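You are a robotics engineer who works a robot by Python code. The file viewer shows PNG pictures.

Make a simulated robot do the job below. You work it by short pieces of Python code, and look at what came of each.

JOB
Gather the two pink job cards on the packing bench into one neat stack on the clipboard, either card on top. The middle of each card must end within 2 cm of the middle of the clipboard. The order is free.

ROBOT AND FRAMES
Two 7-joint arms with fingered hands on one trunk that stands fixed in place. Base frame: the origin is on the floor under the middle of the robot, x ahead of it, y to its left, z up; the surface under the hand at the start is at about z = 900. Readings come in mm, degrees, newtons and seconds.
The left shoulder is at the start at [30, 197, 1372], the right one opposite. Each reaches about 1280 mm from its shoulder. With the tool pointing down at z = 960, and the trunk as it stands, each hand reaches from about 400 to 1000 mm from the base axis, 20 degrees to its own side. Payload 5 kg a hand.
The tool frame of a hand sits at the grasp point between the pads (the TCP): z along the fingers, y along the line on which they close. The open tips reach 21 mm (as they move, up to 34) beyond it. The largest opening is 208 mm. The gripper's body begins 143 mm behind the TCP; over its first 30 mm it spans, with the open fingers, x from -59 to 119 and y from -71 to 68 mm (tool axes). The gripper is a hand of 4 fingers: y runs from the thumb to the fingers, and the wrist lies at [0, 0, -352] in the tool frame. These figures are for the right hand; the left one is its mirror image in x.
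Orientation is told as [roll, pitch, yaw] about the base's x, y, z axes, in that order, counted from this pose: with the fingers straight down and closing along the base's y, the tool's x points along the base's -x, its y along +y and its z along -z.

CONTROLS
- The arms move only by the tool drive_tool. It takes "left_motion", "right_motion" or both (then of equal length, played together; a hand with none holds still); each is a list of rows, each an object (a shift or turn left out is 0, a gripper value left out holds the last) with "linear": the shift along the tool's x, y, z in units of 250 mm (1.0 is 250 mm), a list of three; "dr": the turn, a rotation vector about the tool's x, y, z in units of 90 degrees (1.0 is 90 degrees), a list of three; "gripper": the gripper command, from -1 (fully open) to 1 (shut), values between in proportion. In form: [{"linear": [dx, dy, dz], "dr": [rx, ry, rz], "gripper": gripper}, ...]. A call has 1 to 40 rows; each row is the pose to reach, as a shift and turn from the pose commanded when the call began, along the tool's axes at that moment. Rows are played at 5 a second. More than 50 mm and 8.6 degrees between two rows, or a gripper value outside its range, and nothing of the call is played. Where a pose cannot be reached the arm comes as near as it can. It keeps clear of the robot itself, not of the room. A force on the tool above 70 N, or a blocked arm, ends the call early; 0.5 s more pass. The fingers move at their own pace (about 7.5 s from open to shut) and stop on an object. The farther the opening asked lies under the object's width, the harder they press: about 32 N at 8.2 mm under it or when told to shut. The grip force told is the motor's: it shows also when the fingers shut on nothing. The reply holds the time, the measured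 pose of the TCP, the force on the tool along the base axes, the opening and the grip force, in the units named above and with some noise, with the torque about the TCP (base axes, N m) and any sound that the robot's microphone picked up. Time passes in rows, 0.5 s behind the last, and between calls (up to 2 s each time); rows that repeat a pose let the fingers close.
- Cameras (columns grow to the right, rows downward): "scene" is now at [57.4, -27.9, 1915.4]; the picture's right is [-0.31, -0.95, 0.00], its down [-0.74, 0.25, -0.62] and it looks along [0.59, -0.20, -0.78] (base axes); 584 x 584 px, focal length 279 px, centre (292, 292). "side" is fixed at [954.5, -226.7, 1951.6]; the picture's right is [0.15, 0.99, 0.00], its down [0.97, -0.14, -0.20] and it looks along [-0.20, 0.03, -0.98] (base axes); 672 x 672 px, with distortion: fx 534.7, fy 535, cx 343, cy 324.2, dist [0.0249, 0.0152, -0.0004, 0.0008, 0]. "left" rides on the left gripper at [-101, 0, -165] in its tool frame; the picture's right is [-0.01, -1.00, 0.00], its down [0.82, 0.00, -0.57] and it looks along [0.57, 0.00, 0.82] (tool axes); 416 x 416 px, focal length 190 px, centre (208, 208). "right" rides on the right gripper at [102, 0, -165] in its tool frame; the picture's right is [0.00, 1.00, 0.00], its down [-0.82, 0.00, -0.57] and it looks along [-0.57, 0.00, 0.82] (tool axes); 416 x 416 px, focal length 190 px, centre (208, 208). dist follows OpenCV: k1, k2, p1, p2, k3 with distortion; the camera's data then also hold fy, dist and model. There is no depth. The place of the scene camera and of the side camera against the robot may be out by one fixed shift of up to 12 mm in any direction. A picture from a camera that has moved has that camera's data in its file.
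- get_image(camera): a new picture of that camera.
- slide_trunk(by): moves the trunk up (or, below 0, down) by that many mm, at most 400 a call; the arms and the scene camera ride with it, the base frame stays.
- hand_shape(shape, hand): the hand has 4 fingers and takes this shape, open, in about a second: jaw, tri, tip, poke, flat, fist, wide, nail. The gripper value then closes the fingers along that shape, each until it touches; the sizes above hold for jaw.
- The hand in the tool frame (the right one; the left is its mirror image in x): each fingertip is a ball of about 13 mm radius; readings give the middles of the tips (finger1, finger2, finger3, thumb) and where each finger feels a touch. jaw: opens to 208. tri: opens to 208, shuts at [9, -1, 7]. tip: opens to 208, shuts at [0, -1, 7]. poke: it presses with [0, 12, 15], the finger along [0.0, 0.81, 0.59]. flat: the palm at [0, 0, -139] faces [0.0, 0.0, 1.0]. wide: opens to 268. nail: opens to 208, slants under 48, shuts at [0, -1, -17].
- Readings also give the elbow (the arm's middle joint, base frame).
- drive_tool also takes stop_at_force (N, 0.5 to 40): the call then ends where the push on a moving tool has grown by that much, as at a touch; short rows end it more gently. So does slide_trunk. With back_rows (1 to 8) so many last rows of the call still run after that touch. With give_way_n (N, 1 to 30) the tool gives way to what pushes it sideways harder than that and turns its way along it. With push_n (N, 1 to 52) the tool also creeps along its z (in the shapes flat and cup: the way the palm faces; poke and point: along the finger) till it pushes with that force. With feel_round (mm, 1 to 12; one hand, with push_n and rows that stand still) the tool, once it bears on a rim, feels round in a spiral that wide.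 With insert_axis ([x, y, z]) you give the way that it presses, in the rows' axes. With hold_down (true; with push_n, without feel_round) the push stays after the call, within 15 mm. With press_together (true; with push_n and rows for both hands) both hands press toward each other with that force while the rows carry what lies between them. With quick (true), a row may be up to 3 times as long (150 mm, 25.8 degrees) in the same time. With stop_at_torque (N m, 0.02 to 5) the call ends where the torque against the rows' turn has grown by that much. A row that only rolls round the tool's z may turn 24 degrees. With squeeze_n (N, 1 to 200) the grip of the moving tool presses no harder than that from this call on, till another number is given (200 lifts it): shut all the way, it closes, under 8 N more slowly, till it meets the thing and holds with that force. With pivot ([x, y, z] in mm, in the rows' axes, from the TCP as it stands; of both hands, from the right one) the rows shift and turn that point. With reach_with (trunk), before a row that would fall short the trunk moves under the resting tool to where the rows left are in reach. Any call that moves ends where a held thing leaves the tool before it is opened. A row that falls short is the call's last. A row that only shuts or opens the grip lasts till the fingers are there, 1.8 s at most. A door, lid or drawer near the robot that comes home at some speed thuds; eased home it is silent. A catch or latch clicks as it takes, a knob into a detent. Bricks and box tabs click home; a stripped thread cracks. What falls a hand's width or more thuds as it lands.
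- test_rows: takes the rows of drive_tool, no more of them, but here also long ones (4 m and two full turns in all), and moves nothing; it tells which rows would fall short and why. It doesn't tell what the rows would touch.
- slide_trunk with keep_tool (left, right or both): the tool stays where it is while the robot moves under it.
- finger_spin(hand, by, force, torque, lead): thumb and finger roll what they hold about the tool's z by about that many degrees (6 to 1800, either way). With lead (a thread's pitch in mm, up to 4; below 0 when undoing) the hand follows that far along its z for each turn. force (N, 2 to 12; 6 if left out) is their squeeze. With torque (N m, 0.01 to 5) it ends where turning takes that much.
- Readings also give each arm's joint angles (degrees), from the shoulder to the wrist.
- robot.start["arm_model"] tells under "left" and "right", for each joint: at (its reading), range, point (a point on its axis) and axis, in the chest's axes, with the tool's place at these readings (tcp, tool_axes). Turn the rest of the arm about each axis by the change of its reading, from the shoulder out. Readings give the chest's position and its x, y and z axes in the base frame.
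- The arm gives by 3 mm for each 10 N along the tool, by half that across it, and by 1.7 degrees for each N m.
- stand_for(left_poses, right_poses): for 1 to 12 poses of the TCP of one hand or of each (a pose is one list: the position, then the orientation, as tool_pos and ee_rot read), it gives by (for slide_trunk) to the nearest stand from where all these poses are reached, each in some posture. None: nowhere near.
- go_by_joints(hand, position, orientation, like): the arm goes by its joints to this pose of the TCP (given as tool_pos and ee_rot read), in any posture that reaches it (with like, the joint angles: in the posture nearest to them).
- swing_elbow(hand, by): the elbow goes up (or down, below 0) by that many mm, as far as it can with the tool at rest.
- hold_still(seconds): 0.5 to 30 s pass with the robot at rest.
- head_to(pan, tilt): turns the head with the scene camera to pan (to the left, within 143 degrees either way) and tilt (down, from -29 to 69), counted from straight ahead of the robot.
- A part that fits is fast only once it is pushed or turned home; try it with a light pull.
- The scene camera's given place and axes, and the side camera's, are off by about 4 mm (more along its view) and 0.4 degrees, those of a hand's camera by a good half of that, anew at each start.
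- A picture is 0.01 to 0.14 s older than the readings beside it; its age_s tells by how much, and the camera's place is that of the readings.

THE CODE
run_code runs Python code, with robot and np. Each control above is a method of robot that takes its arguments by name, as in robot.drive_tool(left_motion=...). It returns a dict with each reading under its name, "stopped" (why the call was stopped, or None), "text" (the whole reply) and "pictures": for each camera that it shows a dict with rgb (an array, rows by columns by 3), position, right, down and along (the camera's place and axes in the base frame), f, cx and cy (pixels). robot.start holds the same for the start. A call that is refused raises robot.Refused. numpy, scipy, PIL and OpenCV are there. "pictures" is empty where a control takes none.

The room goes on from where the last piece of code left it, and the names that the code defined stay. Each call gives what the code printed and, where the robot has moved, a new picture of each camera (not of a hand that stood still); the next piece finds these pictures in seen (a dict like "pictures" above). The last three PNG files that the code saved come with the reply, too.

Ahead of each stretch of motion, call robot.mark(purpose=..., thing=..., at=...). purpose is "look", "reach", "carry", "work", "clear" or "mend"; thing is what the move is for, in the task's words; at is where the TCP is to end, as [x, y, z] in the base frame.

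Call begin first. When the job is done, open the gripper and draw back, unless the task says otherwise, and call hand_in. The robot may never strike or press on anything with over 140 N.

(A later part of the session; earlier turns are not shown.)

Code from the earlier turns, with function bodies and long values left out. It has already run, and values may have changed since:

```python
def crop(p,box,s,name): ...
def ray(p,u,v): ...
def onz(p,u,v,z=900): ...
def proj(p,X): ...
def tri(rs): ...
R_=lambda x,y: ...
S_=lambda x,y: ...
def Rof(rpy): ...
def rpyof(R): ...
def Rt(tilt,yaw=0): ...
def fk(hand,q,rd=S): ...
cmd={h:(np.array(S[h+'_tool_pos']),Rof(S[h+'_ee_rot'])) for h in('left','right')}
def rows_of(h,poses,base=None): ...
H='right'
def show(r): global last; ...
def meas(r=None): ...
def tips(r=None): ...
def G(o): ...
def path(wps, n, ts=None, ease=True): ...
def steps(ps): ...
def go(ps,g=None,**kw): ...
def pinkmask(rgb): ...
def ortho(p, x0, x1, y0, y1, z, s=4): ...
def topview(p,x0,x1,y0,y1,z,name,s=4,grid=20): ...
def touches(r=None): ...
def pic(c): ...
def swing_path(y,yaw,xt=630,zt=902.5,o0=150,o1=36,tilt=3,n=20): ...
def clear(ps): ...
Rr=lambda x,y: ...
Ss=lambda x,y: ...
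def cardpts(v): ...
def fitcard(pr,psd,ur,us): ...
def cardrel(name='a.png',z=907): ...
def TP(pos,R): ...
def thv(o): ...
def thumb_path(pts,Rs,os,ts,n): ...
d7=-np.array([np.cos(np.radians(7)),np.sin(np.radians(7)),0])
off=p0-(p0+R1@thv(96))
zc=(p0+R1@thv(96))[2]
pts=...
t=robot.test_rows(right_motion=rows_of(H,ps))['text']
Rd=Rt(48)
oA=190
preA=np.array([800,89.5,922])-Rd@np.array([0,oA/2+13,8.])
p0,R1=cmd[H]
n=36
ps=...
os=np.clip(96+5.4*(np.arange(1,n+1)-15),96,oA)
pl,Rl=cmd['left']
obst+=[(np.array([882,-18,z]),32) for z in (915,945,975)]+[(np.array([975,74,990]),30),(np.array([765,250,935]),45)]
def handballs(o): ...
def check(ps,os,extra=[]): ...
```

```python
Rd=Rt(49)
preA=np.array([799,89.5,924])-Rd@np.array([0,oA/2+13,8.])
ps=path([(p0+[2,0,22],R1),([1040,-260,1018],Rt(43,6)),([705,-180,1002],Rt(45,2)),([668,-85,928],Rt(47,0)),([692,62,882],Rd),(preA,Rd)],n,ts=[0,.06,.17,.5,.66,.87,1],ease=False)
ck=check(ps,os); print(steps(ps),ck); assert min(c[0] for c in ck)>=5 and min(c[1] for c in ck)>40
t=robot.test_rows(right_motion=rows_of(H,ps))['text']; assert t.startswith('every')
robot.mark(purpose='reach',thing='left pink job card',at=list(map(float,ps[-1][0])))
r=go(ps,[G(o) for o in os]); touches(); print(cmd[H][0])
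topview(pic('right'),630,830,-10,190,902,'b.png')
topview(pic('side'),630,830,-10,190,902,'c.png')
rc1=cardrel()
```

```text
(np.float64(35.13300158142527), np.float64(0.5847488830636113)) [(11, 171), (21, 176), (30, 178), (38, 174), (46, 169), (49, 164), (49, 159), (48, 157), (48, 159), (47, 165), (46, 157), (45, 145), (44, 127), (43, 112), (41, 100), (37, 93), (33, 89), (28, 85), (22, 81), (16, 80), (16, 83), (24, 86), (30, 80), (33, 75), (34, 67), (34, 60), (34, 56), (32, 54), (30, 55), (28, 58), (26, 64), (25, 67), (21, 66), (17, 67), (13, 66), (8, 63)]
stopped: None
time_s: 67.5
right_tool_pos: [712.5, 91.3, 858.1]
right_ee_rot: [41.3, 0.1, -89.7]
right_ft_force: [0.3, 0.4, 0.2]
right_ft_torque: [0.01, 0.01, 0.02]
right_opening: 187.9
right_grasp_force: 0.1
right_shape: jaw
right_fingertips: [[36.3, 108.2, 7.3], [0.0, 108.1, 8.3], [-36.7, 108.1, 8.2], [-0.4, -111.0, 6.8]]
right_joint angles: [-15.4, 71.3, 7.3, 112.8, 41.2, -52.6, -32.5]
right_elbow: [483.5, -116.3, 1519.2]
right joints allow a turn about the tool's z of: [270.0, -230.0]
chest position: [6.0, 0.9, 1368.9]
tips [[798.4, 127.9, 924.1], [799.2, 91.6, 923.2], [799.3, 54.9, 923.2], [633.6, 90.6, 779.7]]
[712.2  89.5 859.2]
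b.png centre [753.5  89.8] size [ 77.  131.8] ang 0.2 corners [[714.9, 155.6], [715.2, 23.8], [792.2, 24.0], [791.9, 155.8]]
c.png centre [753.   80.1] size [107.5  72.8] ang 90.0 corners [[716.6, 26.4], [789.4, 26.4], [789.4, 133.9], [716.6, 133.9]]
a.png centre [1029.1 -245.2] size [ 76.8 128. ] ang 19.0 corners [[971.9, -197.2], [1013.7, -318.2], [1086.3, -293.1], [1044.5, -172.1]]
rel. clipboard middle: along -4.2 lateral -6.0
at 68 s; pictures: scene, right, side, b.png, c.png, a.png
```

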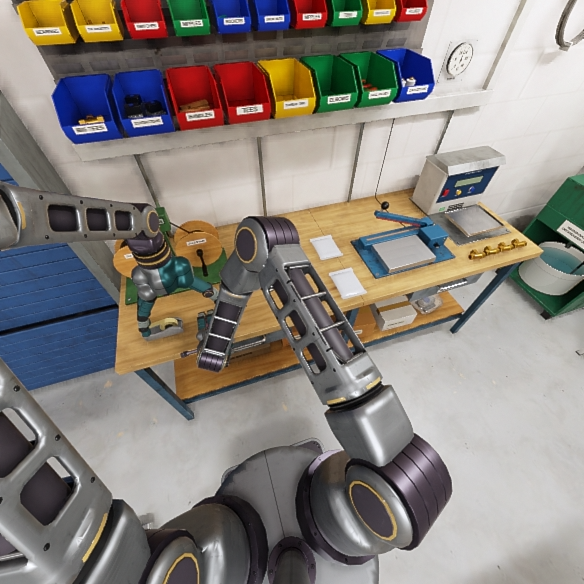

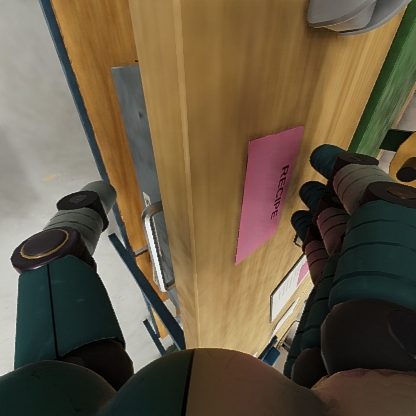

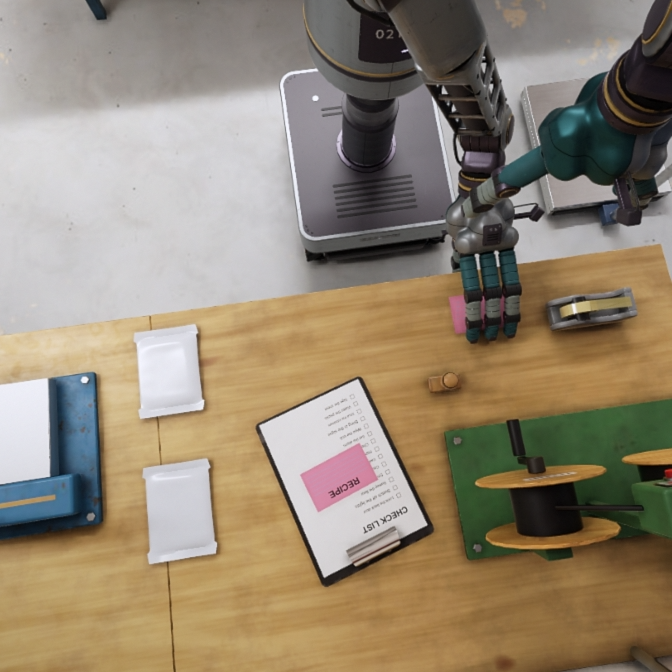

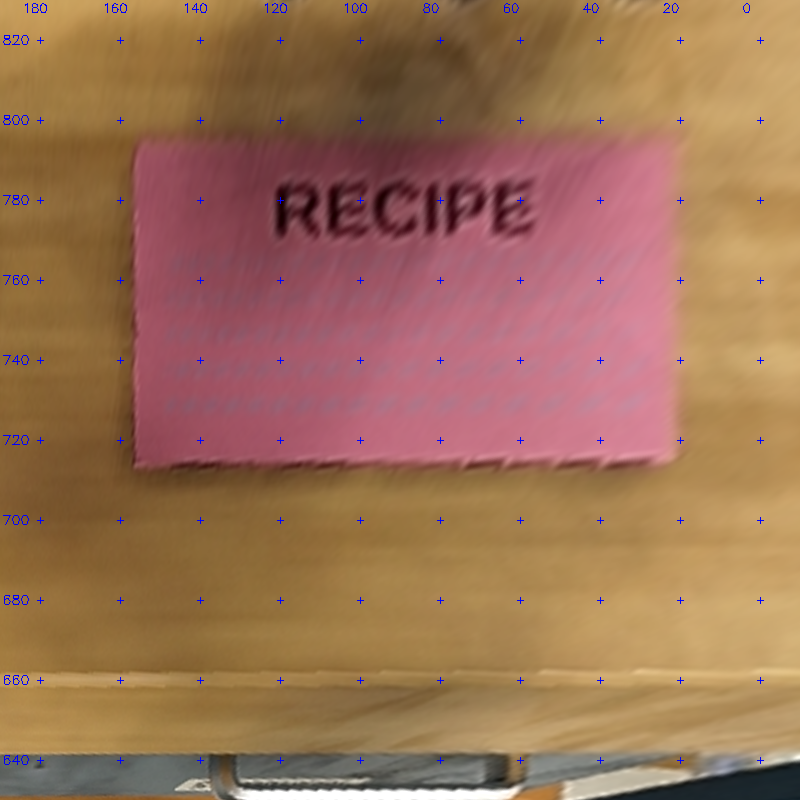

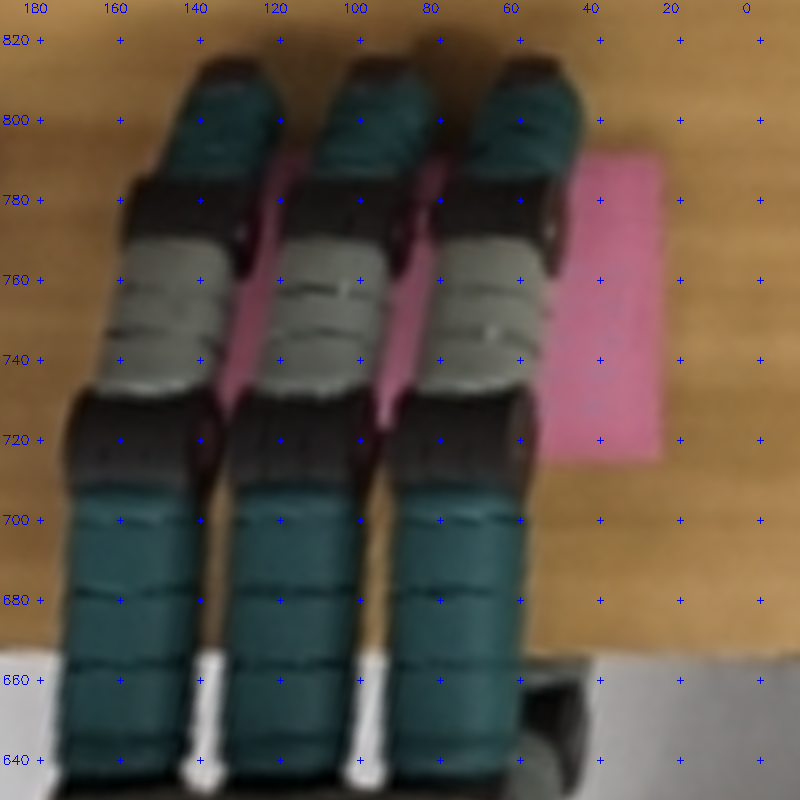

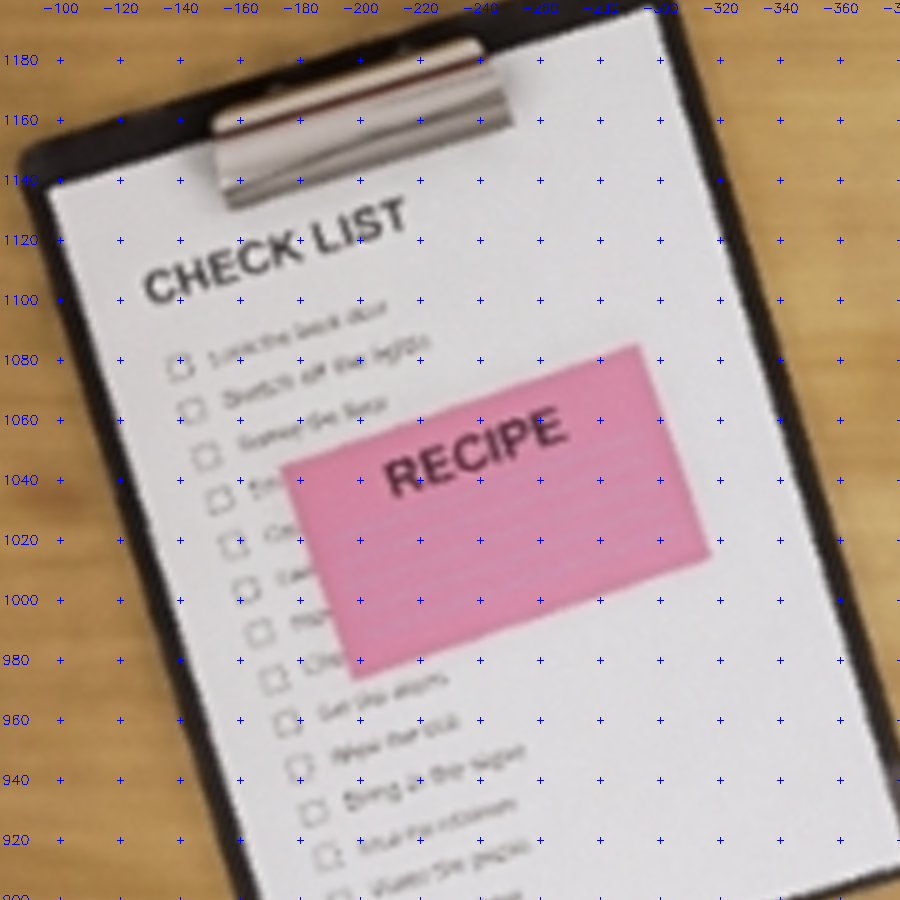

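```python
p0=cmd[H][0].copy()
ps=[(p0+np.array(d),Rd) for d in [(0,-.5,-4),(0,-1,-8.5),(0,-1,-11.5),(0,-1,-13)]]
robot.mark(purpose='reach',thing='left pink job card',at=list(map(float,ps[-1][0])))
r=go(ps); touches()
assert r['right_ft_force'][2]<7 and tips()[:3,2].max()<913.5
p0=cmd[H][0].copy()
ps=path([(p0+[-76,0,0],Rd)],14)
robot.mark(purpose='work',thing='left pink job card',at=list(map(float,ps[-1][0])))
r=go(ps); touches()
topview(pic('side'),600,800,-10,190,902,'a.png')
topview(pic('left'),600,800,-10,190,902,'b.png')
```

```text
stopped: None
time_s: 68.6
right_tool_pos: [712.3, 88.3, 846.4]
right_ee_rot: [41.4, 0.1, -89.7]
right_ft_force: [0.9, 1.3, 1.4]
right_ft_torque: [0.01, -0.1, -0.01]
right_opening: 188.0
right_grasp_force: 0.0
right_shape: jaw
right_fingertips: [[36.3, 108.2, 7.3], [0.0, 108.1, 8.3], [-36.7, 108.1, 8.2], [-0.4, -111.0, 6.8]]
right_touch: [[37.0, 99.8, 17.8], [0.4, 99.6, 17.7], [-37.2, 100.2, 17.0], -]
right_joint angles: [-15.0, 72.6, 6.9, 112.1, 39.9, -53.0, -31.7]
right_elbow: [482.5, -112.5, 1513.6]
right joints allow a turn about the tool's z of: [270.0, -230.0]
chest position: [5.9, 0.8, 1368.9]
tips [[798.1, 124.9, 912.5], [798.9, 88.6, 911.7], [799.0, 51.9, 911.7], [633.5, 87.6, 767.9]]
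touch rel (base axes) [  0.6   0.7 -13.4] at [798.7 125.7 899.1]
touch rel (base axes) [ -0.2   0.4 -12.7] at [798.7  89.1 899. ]
touch rel (base axes) [ -0.1  -0.5 -11.8] at [798.9  51.5 899.8]
stopped: None
time_s: 72.0
right_tool_pos: [636.1, 89.5, 848.4]
right_ee_rot: [41.4, 0.1, -89.7]
right_ft_force: [0.1, 0.4, 1.2]
right_ft_torque: [0.01, -0.07, 0.01]
right_opening: 189.9
right_grasp_force: 0.1
right_shape: jaw
right_fingertips: [[36.7, 108.2, 8.9], [0.0, 108.1, 8.3], [-36.7, 108.1, 8.2], [-0.4, -111.0, 6.8]]
right_touch: [[36.5, 100.4, 17.5], -, -, -]
right_joint angles: [-16.4, 73.4, 8.6, 120.7, 38.8, -61.2, -25.7]
right_elbow: [478.9, -101.9, 1508.0]
right joints allow a turn about the tool's z of: [270.0, -160.0]
chest position: [5.7, 0.8, 1369.1]
tips [[723.0, 126.5, 913.3], [722.7, 89.8, 913.7], [722.8, 53.1, 913.7], [557.3, 88.8, 769.9]]
touch rel (base axes) [ -0.2  -0.2 -11.6] at [722.8 126.4 901.7]
a.png centre [678.7  85.6] size [ 75.  123.4] ang 1.4 corners [[639.7, 146.3], [642.7, 23.0], [717.7, 24.9], [714.6, 148.2]]
b.png centre [671.7 103.9] size [71.7 99.5] ang 0.0 corners [[635.9, 153.6], [635.9, 54.1], [707.6, 54.1], [707.6, 153.6]]
at 72 s; pictures: scene, right, side, a.png, b.png
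```

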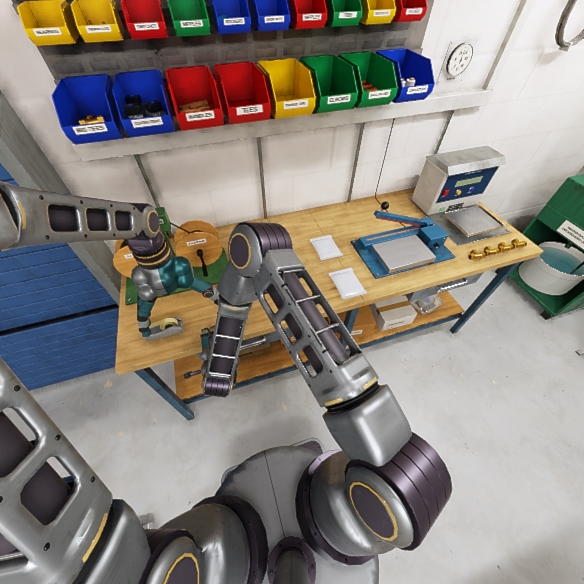

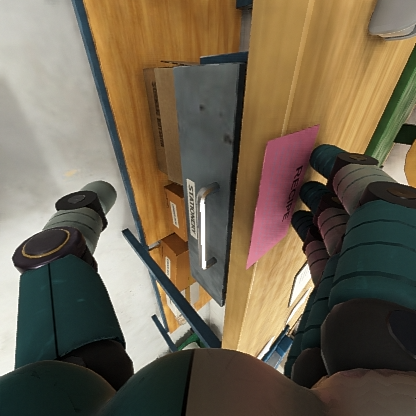

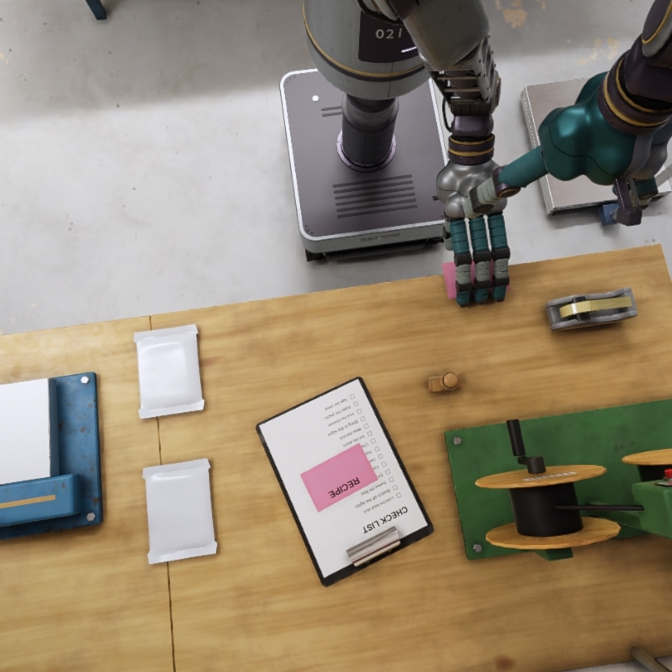

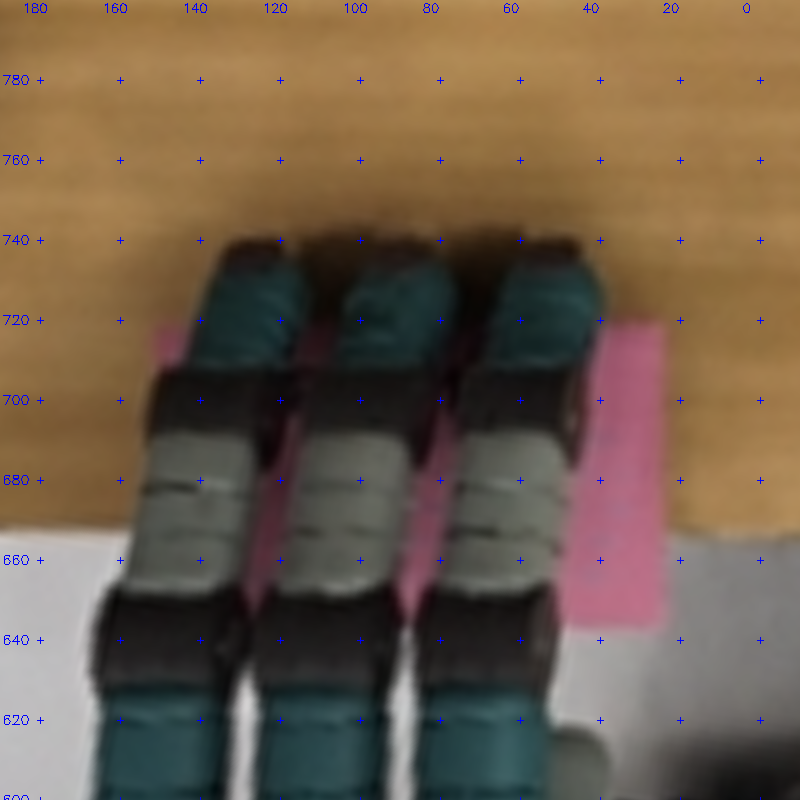

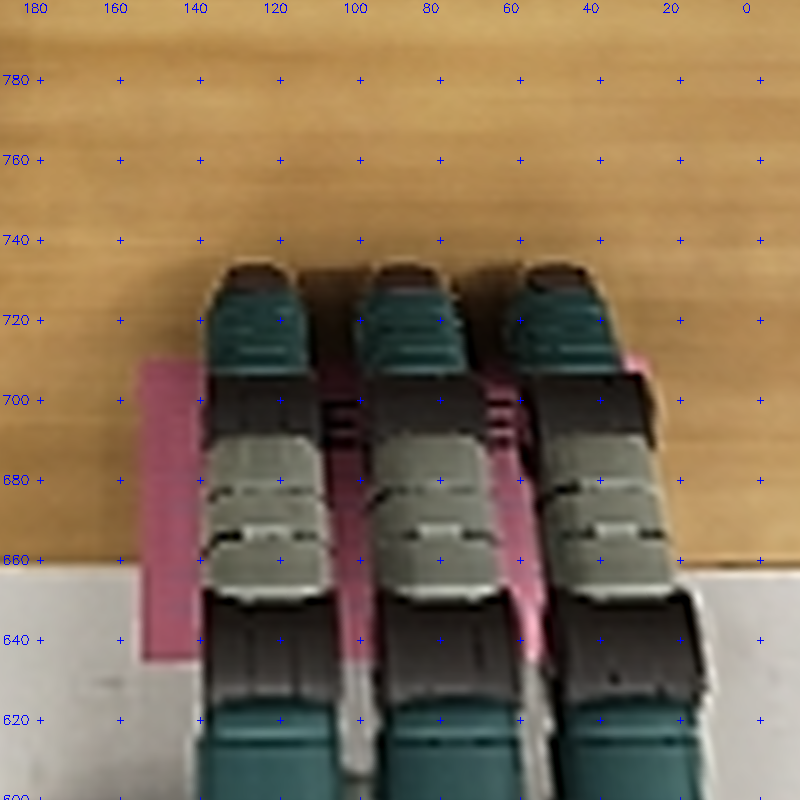

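```python
p0=cmd[H][0].copy()
ps=[(p0+[-d,0,0],Rd) for d in (2.5,5,7,8.3)]
robot.mark(purpose='work',thing='left pink job card',at=list(map(float,ps[-1][0])))
r=go(ps); touches()
topview(pic('side'),600,800,-10,190,902,'a.png')
topview(pic('left'),600,800,-10,190,902,'b.png')
def swing_path(y,yaw,xt,zt,o0,o1,T0,tilt,n):
    p0=cmd[H][0].copy()
    ps=[(p0+np.array([2,0,3.]),Rd),(p0+np.array([3,0,10.]),Rd)]; gs=[G(o0)]*2
    f0=ps[-1][0]+Rd@np.array([0,o0/2+13,8.]); R1=Rt(tilt,yaw)
    f1=np.array([xt,y,zt])+R1@np.array([0,o1/2+13,8.])
    for i in range(1,n+1):
        u=i/n; e=0.3*u+0.7*(3*u*u-2*u**3); o=o0+(o1-o0)*u
        R=Rt(T0+(tilt-T0)*e,yaw*e); f=f0+(f1-f0)*e; f[2]=f0[2]+(f1[2]-f0[2])*(1-(1-u)**7)
        ps.append((f-R@np.array([0,o/2+13,8.]),R)); gs.append(G(o))
        t_=ps[-1][0]+R@np.array([0,-o/2-15,6.]); assert t_[0]<640 and t_[2]<880,t_
    return ps,gs
ps,gs=swing_path(89,0,632,902.5,oA,36,49,3,28)
print(steps(ps)); print(robot.test_rows(right_motion=rows_of(H,ps))['text'])
```

```text
stopped: None
time_s: 73.1
right_tool_pos: [627.7, 89.0, 847.8]
right_ee_rot: [41.3, 0.1, -89.7]
right_ft_force: [0.8, -0.7, -0.2]
right_ft_torque: [0.01, 0.01, 0.02]
right_opening: 189.9
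right_grasp_force: 0.1
right_shape: jaw
right_fingertips: [[36.7, 108.2, 8.9], [0.0, 108.1, 8.3], [-36.7, 108.1, 8.2], [-0.4, -111.0, 6.8]]
right_joint angles: [-16.6, 73.5, 8.7, 121.7, 38.7, -62.0, -24.9]
right_elbow: [478.9, -94.1, 1509.4]
right joints allow a turn about the tool's z of: [270.0, -150.0]
chest position: [5.7, 0.9, 1369.1]
tips [[714.7, 126.0, 912.6], [714.4, 89.3, 912.9], [714.5, 52.6, 912.9], [548.8, 88.3, 769.4]]
a.png centre [672.2  85.7] size [ 74.6 124.3] ang 1.0 corners [[633.7, 147.1], [636.0, 22.9], [710.6, 24.2], [708.4, 148.4]]
b.png centre [664.4 103.1] size [100.7  71.9] ang 89.1 corners [[627.7, 53.3], [699.5, 52.2], [701.0, 152.9], [629.2, 154.0]]
(np.float64(7.0710678118654755), np.float64(2.214923469387759))
every row is in reach
right fingertips at the last pose, as now bent (base frame): [[645.0, 125.0, 1010.0], [645.0, 88.0, 1010.0], [645.0, 51.0, 1010.0], [632.0, 89.0, 793.0]]
at 73 s; pictures: scene, right, side, a.png, b.png
```

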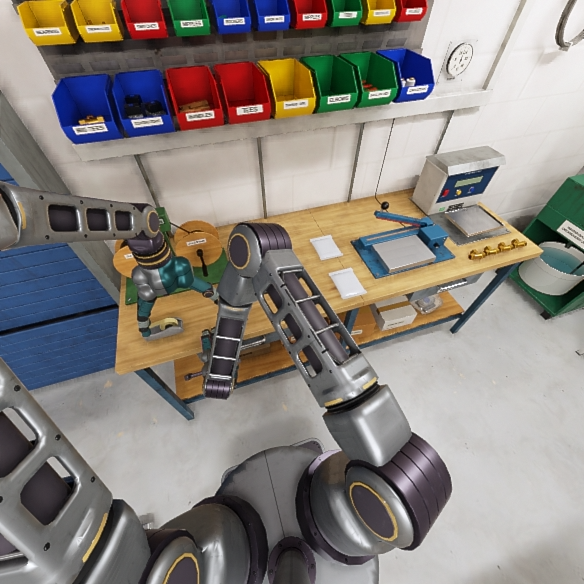

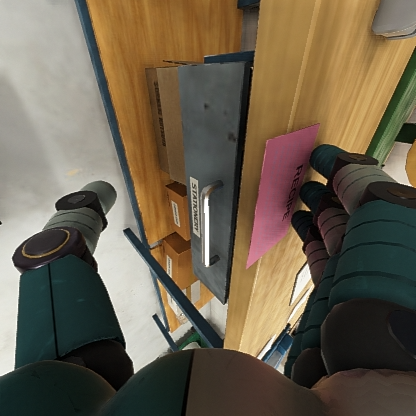

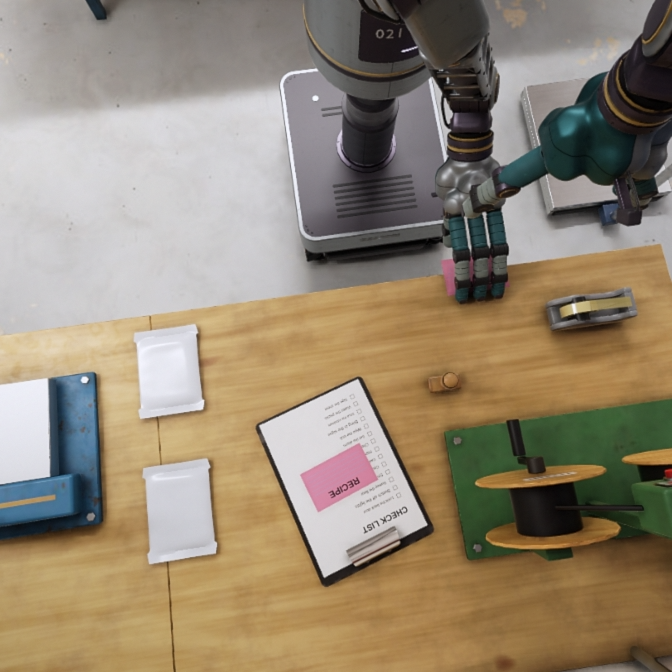

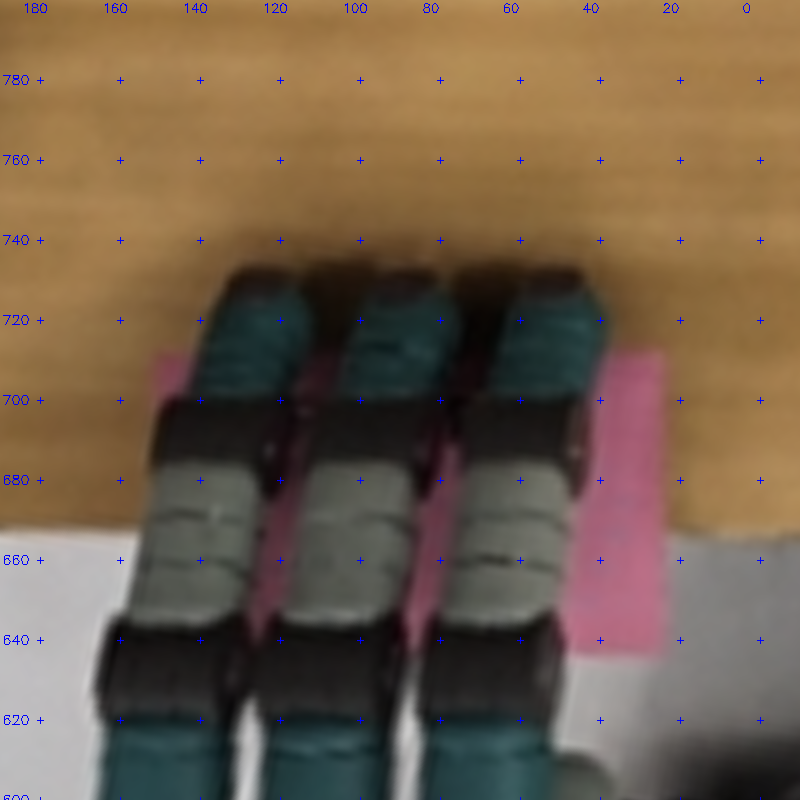

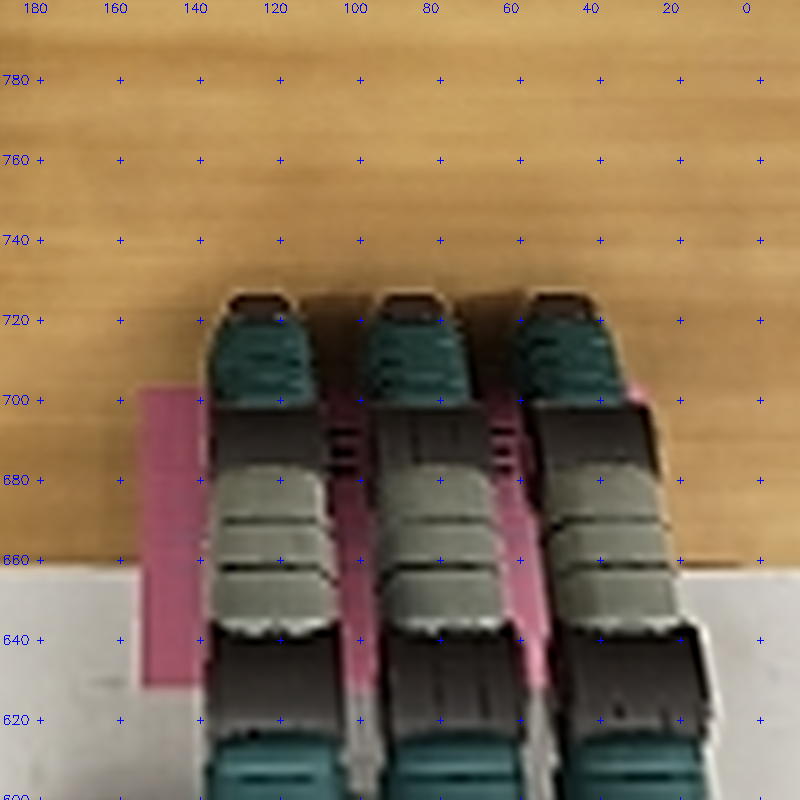

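```python
robot.mark(purpose='reach',thing='left pink job card',at=list(map(float,ps[-1][0])))
r=go(ps,gs); touches()
topview(pic('side'),580,780,-10,190,902,'a.png')
topview(pic('left'),580,780,-10,190,902,'b.png')
pr=pic('right'); crop(pr,(130,90,290,280),5,'c.png')
```

```text
stopped: None
time_s: 79.7
right_tool_pos: [631.3, 88.8, 902.8]
right_ee_rot: [87.0, 0.0, -89.6]
right_ft_force: [-0.4, 0.5, -0.1]
right_ft_torque: [-0.03, 0.02, -0.02]
right_opening: 36.8
right_grasp_force: 0.0
right_shape: jaw
right_fingertips: [[36.5, 29.7, 8.0], [-0.4, 31.0, 7.7], [-36.0, 31.0, 7.8], [0.7, -32.6, 4.3]]
right_joint angles: [-35.6, 99.9, -6.4, 112.3, 39.2, -109.2, 4.9]
right_elbow: [408.8, 94.6, 1345.5]
right joints allow a turn about the tool's z of: [170.0, -160.0]
chest position: [5.5, 1.3, 1369.3]
tips [[640.6, 125.4, 932.0], [640.6, 88.5, 933.4], [641.0, 52.9, 933.3], [633.9, 89.5, 870.0]]
a.png centre [672.2  86.8] size [127.2  74.2] ang 90.0 corners [[635.1, 23.1], [709.4, 23.1], [709.4, 150.4], [635.1, 150.4]]
b.png centre [665.   91.2] size [ 73.6 125.3] ang 0.8 corners [[627.3, 153.3], [629.1, 28.0], [702.7, 29.1], [700.8, 154.4]]
at 80 s; pictures: scene, right, side, a.png, b.png, c.png
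```

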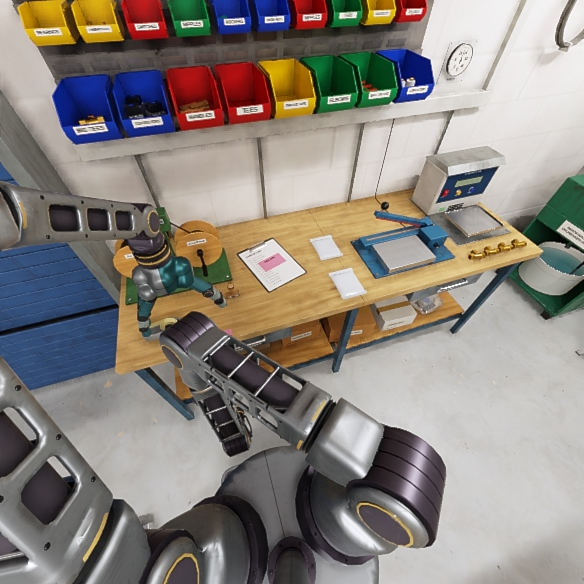

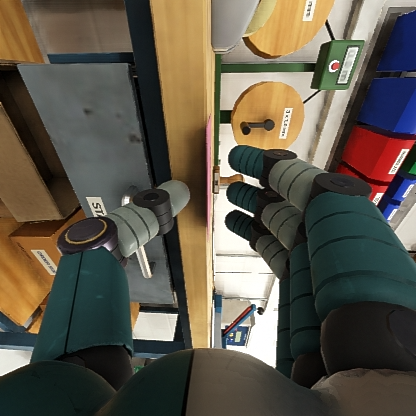

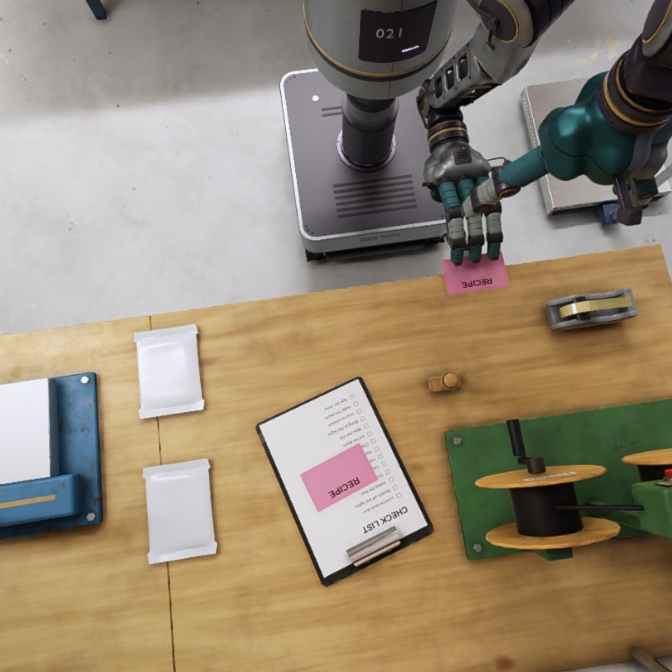

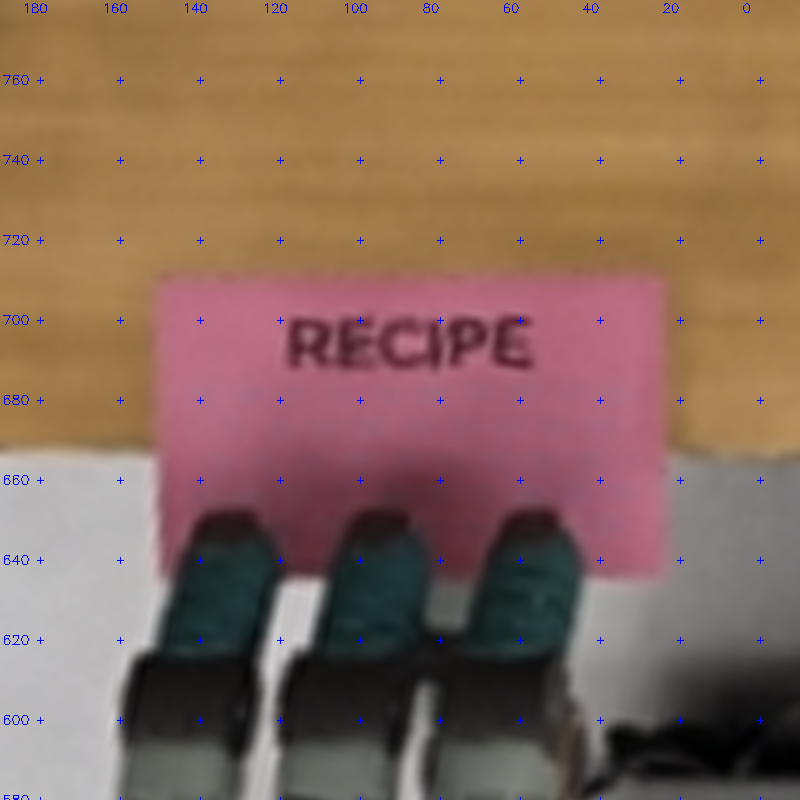

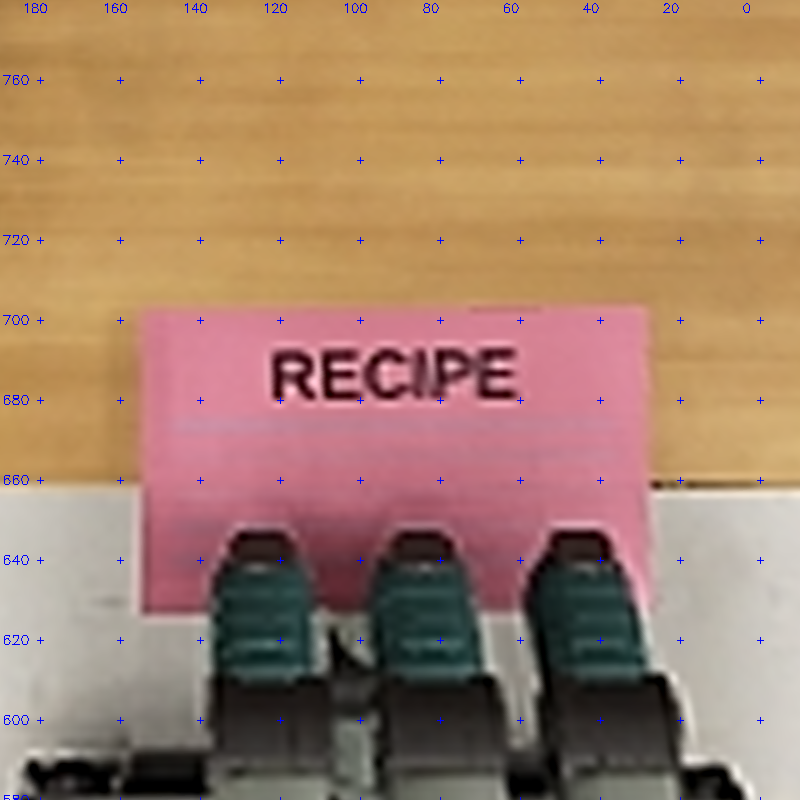

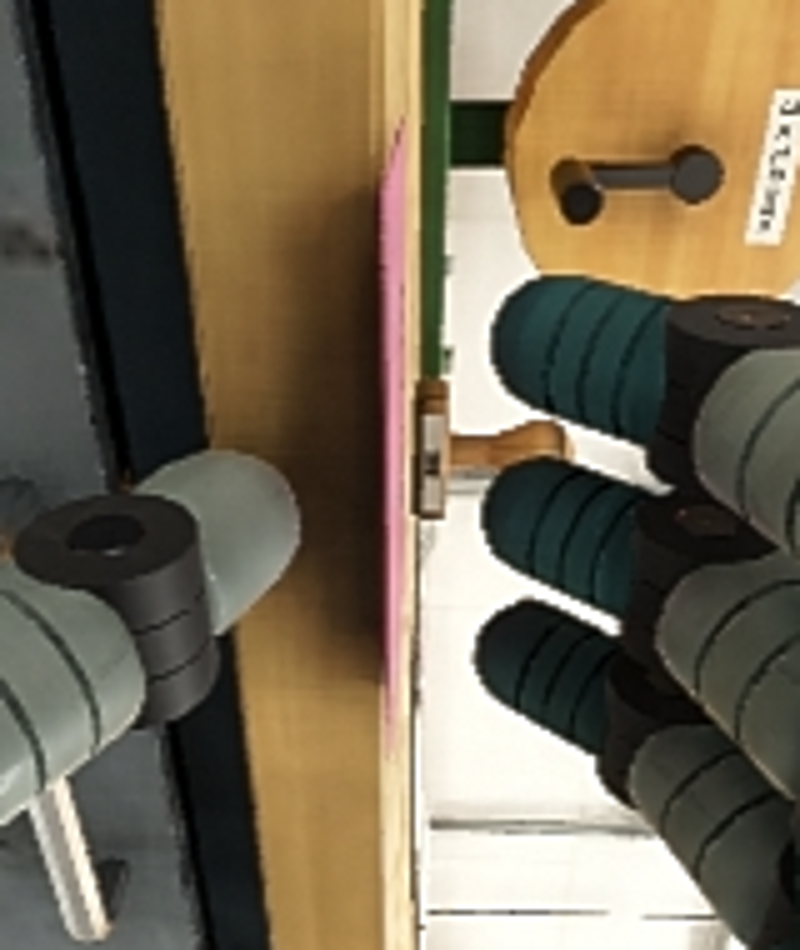

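```python
p0,R1=cmd[H]
ps=[(p0+np.array(d),R1) for d in [(2,.5,.3),(4.3,1,.7),(5.5,1.5,1),(5.5,1.5,1)]]
robot.mark(purpose='reach',thing='left pink job card',at=list(map(float,ps[-1][0])))
r=go(ps,[G(31),G(26),G(21),1],squeeze_n=10); touches()
pr=pic('right'); crop(pr,(130,90,290,280),5,'c.png')
topview(pic('left'),580,780,-10,190,902,'a.png')
Y2=19.0; d2=np.array([np.cos(np.radians(Y2)),np.sin(np.radians(Y2)),0]); l2=np.array([-d2[1],d2[0],0])
C1s=np.array([1029.1,-245.2,907]); C1=C1s-[7.5,-5.5,0]
Rp=Rt(37,Y2-0.3)
fe_t=np.array([1,-6.5,65.])
hov=C1+36*d2+[0,0,13]-Rp@fe_t
p0,R1=cmd[H]
ps=path([(p0+[-4,-3,45],Rt(7,0)),([665,-90,992],Rt(19,5)),([830,-215,995],Rt(30,13)),(hov,Rp)],32,ts=[0,.16,.42,.64,1])
print(hov,steps(ps),check(ps,[0]*32,[((x,-7,66),2) for x in(-64,0,64)]))
print(robot.test_rows(right_motion=rows_of(H,ps))['text'])
```

```text
stopped: None
time_s: 82.2
right_tool_pos: [636.1, 91.0, 902.8]
right_ee_rot: [87.0, 0.1, -89.7]
right_ft_force: [-0.6, 0.9, -0.3]
right_ft_torque: [-0.01, 0.03, -0.02]
right_opening: 0.0
right_grasp_force: 9.6
right_shape: jaw
right_fingertips: [[37.7, 10.5, 9.4], [-0.2, 11.3, 7.8], [-37.7, 11.3, 8.5], [-0.6, -16.6, 6.1]]
right_touch: [[36.9, -1.0, 8.8], [-0.6, -1.2, 8.8], [-36.7, -0.3, 8.7], [-1.1, -4.6, 8.4]]
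right_joint angles: [-40.2, 100.2, -9.3, 111.9, 43.0, -105.2, 8.5]
right_elbow: [386.2, 122.7, 1354.9]
right joints allow a turn about the tool's z of: [180.0, -140.0]
chest position: [6.3, 1.9, 1370.3]
tips [[645.8, 128.7, 912.9], [644.5, 90.8, 913.7], [645.4, 53.3, 913.6], [641.3, 90.5, 885.9]]
touch rel (base axes) [ -1.2  -0.8 -11.5] at [644.6 127.9 901.4]
touch rel (base axes) [  0.3  -0.4 -12.5] at [644.8  90.4 901.1]
touch rel (base axes) [ -0.4   1.  -11.6] at [645.   54.3 902. ]
touch rel (base axes) [ 2.9 -0.5 11.9] at [644.3  90.  897.8]
a.png centre [665.1  91. ] size [125.2  73.5] ang 90.0 corners [[628.4, 28.4], [701.9, 28.4], [701.9, 153.6], [628.4, 153.6]]
[1010.5 -244.3  964.3] (np.float64(47.15706492739917), np.float64(2.966262424578451)) [(-2, 74), (-1, 73), (1, 72), (4, 71), (8, 71), (13, 71), (19, 72), (25, 75), (31, 87), (38, 107), (44, 98), (50, 88), (54, 87), (57, 96), (55, 111), (55, 102), (47, 88), (51, 85), (54, 89), (53, 93), (51, 99), (48, 108), (45, 118), (41, 128), (37, 138), (34, 148), (30, 150), (27, 147), (23, 144), (21, 142), (19, 140), (17, 139)]
every row is in reach
right fingertips at the last pose, as now bent (base frame): [[1011.0, -204.0, 968.0], [1023.0, -240.0, 969.0], [1034.0, -275.0, 969.0], [1005.0, -246.0, 947.0]]
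at 82 s; pictures: scene, right, side, c.png, a.png
```

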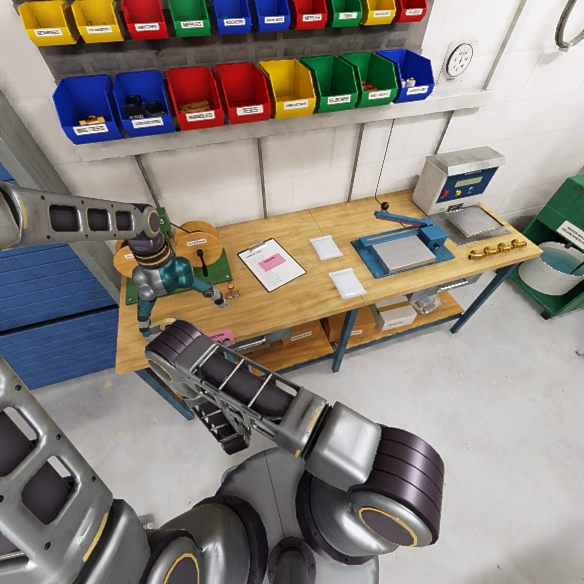

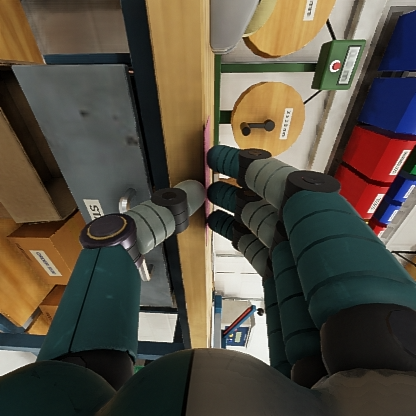

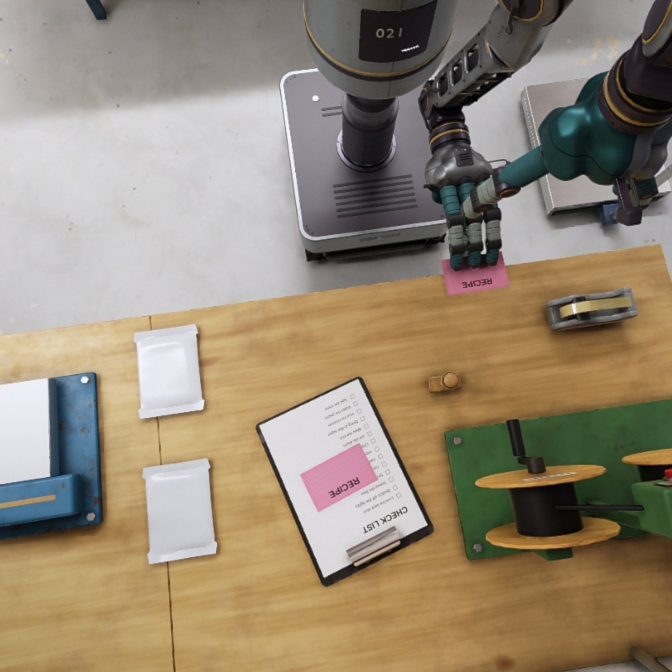

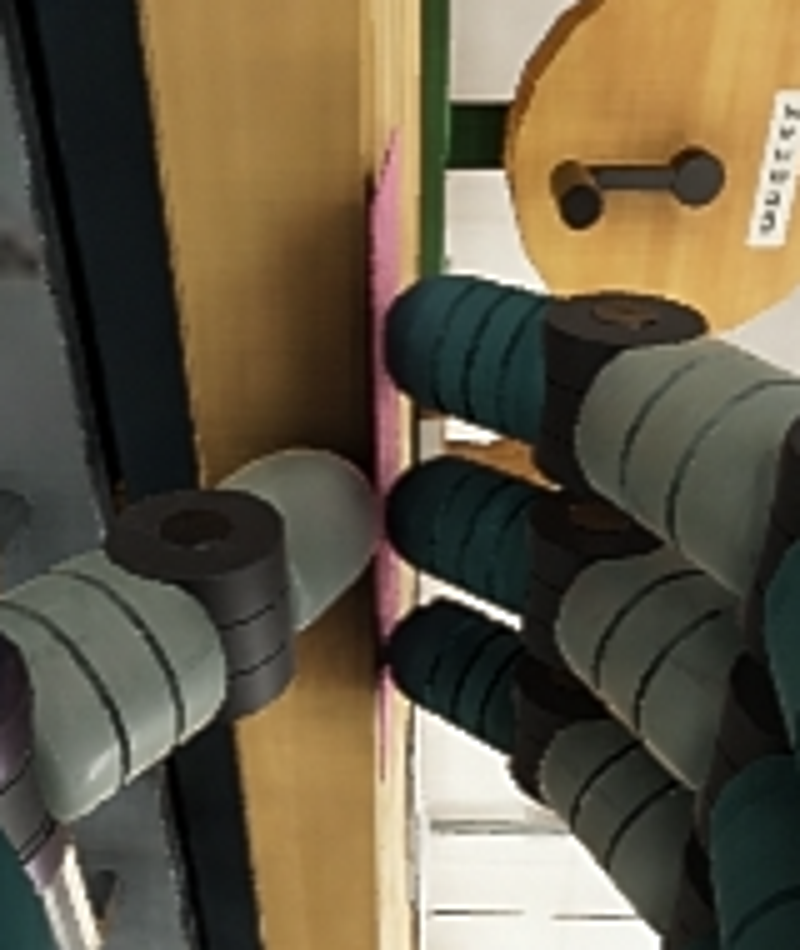

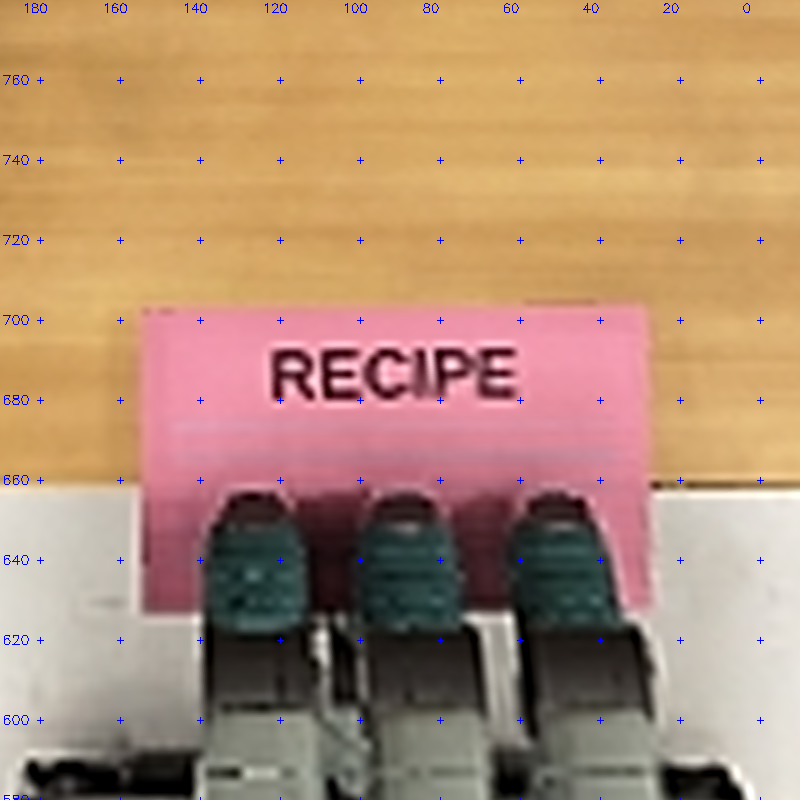

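```python
fe_t=np.array([0,-7.5,66.]); hov=C1+36*d2+[0,0,14]-Rp@fe_t
ps=path([(p0+[-6,-3,45],Rt(6,0)),([668,-90,992],Rt(19,5)),([830,-215,995],Rt(30,13)),(hov,Rp)],36,ts=[0,.16,.42,.65,1])
print(steps(ps)); t=robot.test_rows(right_motion=rows_of(H,ps))['text']; assert t.startswith('every')
robot.mark(purpose='carry',thing='left pink job card',at=list(map(float,ps[-1][0])))
r=go(ps); touches(); print(cmd[H][0])
pr=pic('right'); crop(pr,(130,90,290,280),5,'c.png')
psd=pic('side'); crop(psd,(270,410,420,550),7,'a.png')
topview(pr,930,1130,-330,-130,907,'b.png')
```

```text
(np.float64(38.93294882157128), np.float64(2.4979250053551936))
stopped: None
time_s: 90.5
right_tool_pos: [1008.5, -242.9, 966.1]
right_ee_rot: [53.2, 0.1, -71.6]
right_ft_force: [-0.4, 0.5, 0.0]
right_ft_torque: [-0.05, 0.01, -0.05]
right_opening: 0.0
right_grasp_force: 9.9
right_shape: jaw
right_fingertips: [[37.0, 10.6, 8.0], [-0.2, 11.3, 7.8], [-37.7, 11.3, 8.5], [-0.1, -16.0, 5.4]]
right_touch: [[37.3, -0.4, 6.7], [-0.1, -0.6, 7.4], [-37.2, 0.4, 6.8], [-0.2, -2.8, 6.6]]
right_joint angles: [-15.8, 74.7, -52.3, 83.6, -49.1, -46.0, 53.6]
right_elbow: [492.5, -139.8, 1500.4]
right joints allow a turn about the tool's z of: [350.0, -270.0]
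chest position: [6.6, -0.1, 1369.9]
tips [[1008.9, -203.8, 969.9], [1020.9, -239.0, 970.5], [1033.3, -274.4, 970.0], [1003.5, -244.6, 950.1]]
touch rel (base axes) [-7.3 -2.1 -8. ] at [1001.6 -205.9  961.8]
touch rel (base axes) [-7.1 -2.2 -9.3] at [1013.8 -241.2  961.2]
touch rel (base axes) [-7.6 -2.  -7.7] at [1025.6 -276.4  962.3]
touch rel (base axes) [8.5 2.7 9.9] at [1012.  -241.9  959.9]
[1010.  -243.4  966.7]
b.png centre [1044.7 -253.5] size [101.6 172.1] ang 20.4 corners [[967.1, -190.6], [1027.2, -351.9], [1122.3, -316.4], [1062.3, -155.2]]
at 91 s; pictures: scene, right, side, c.png, a.png, b.png
```

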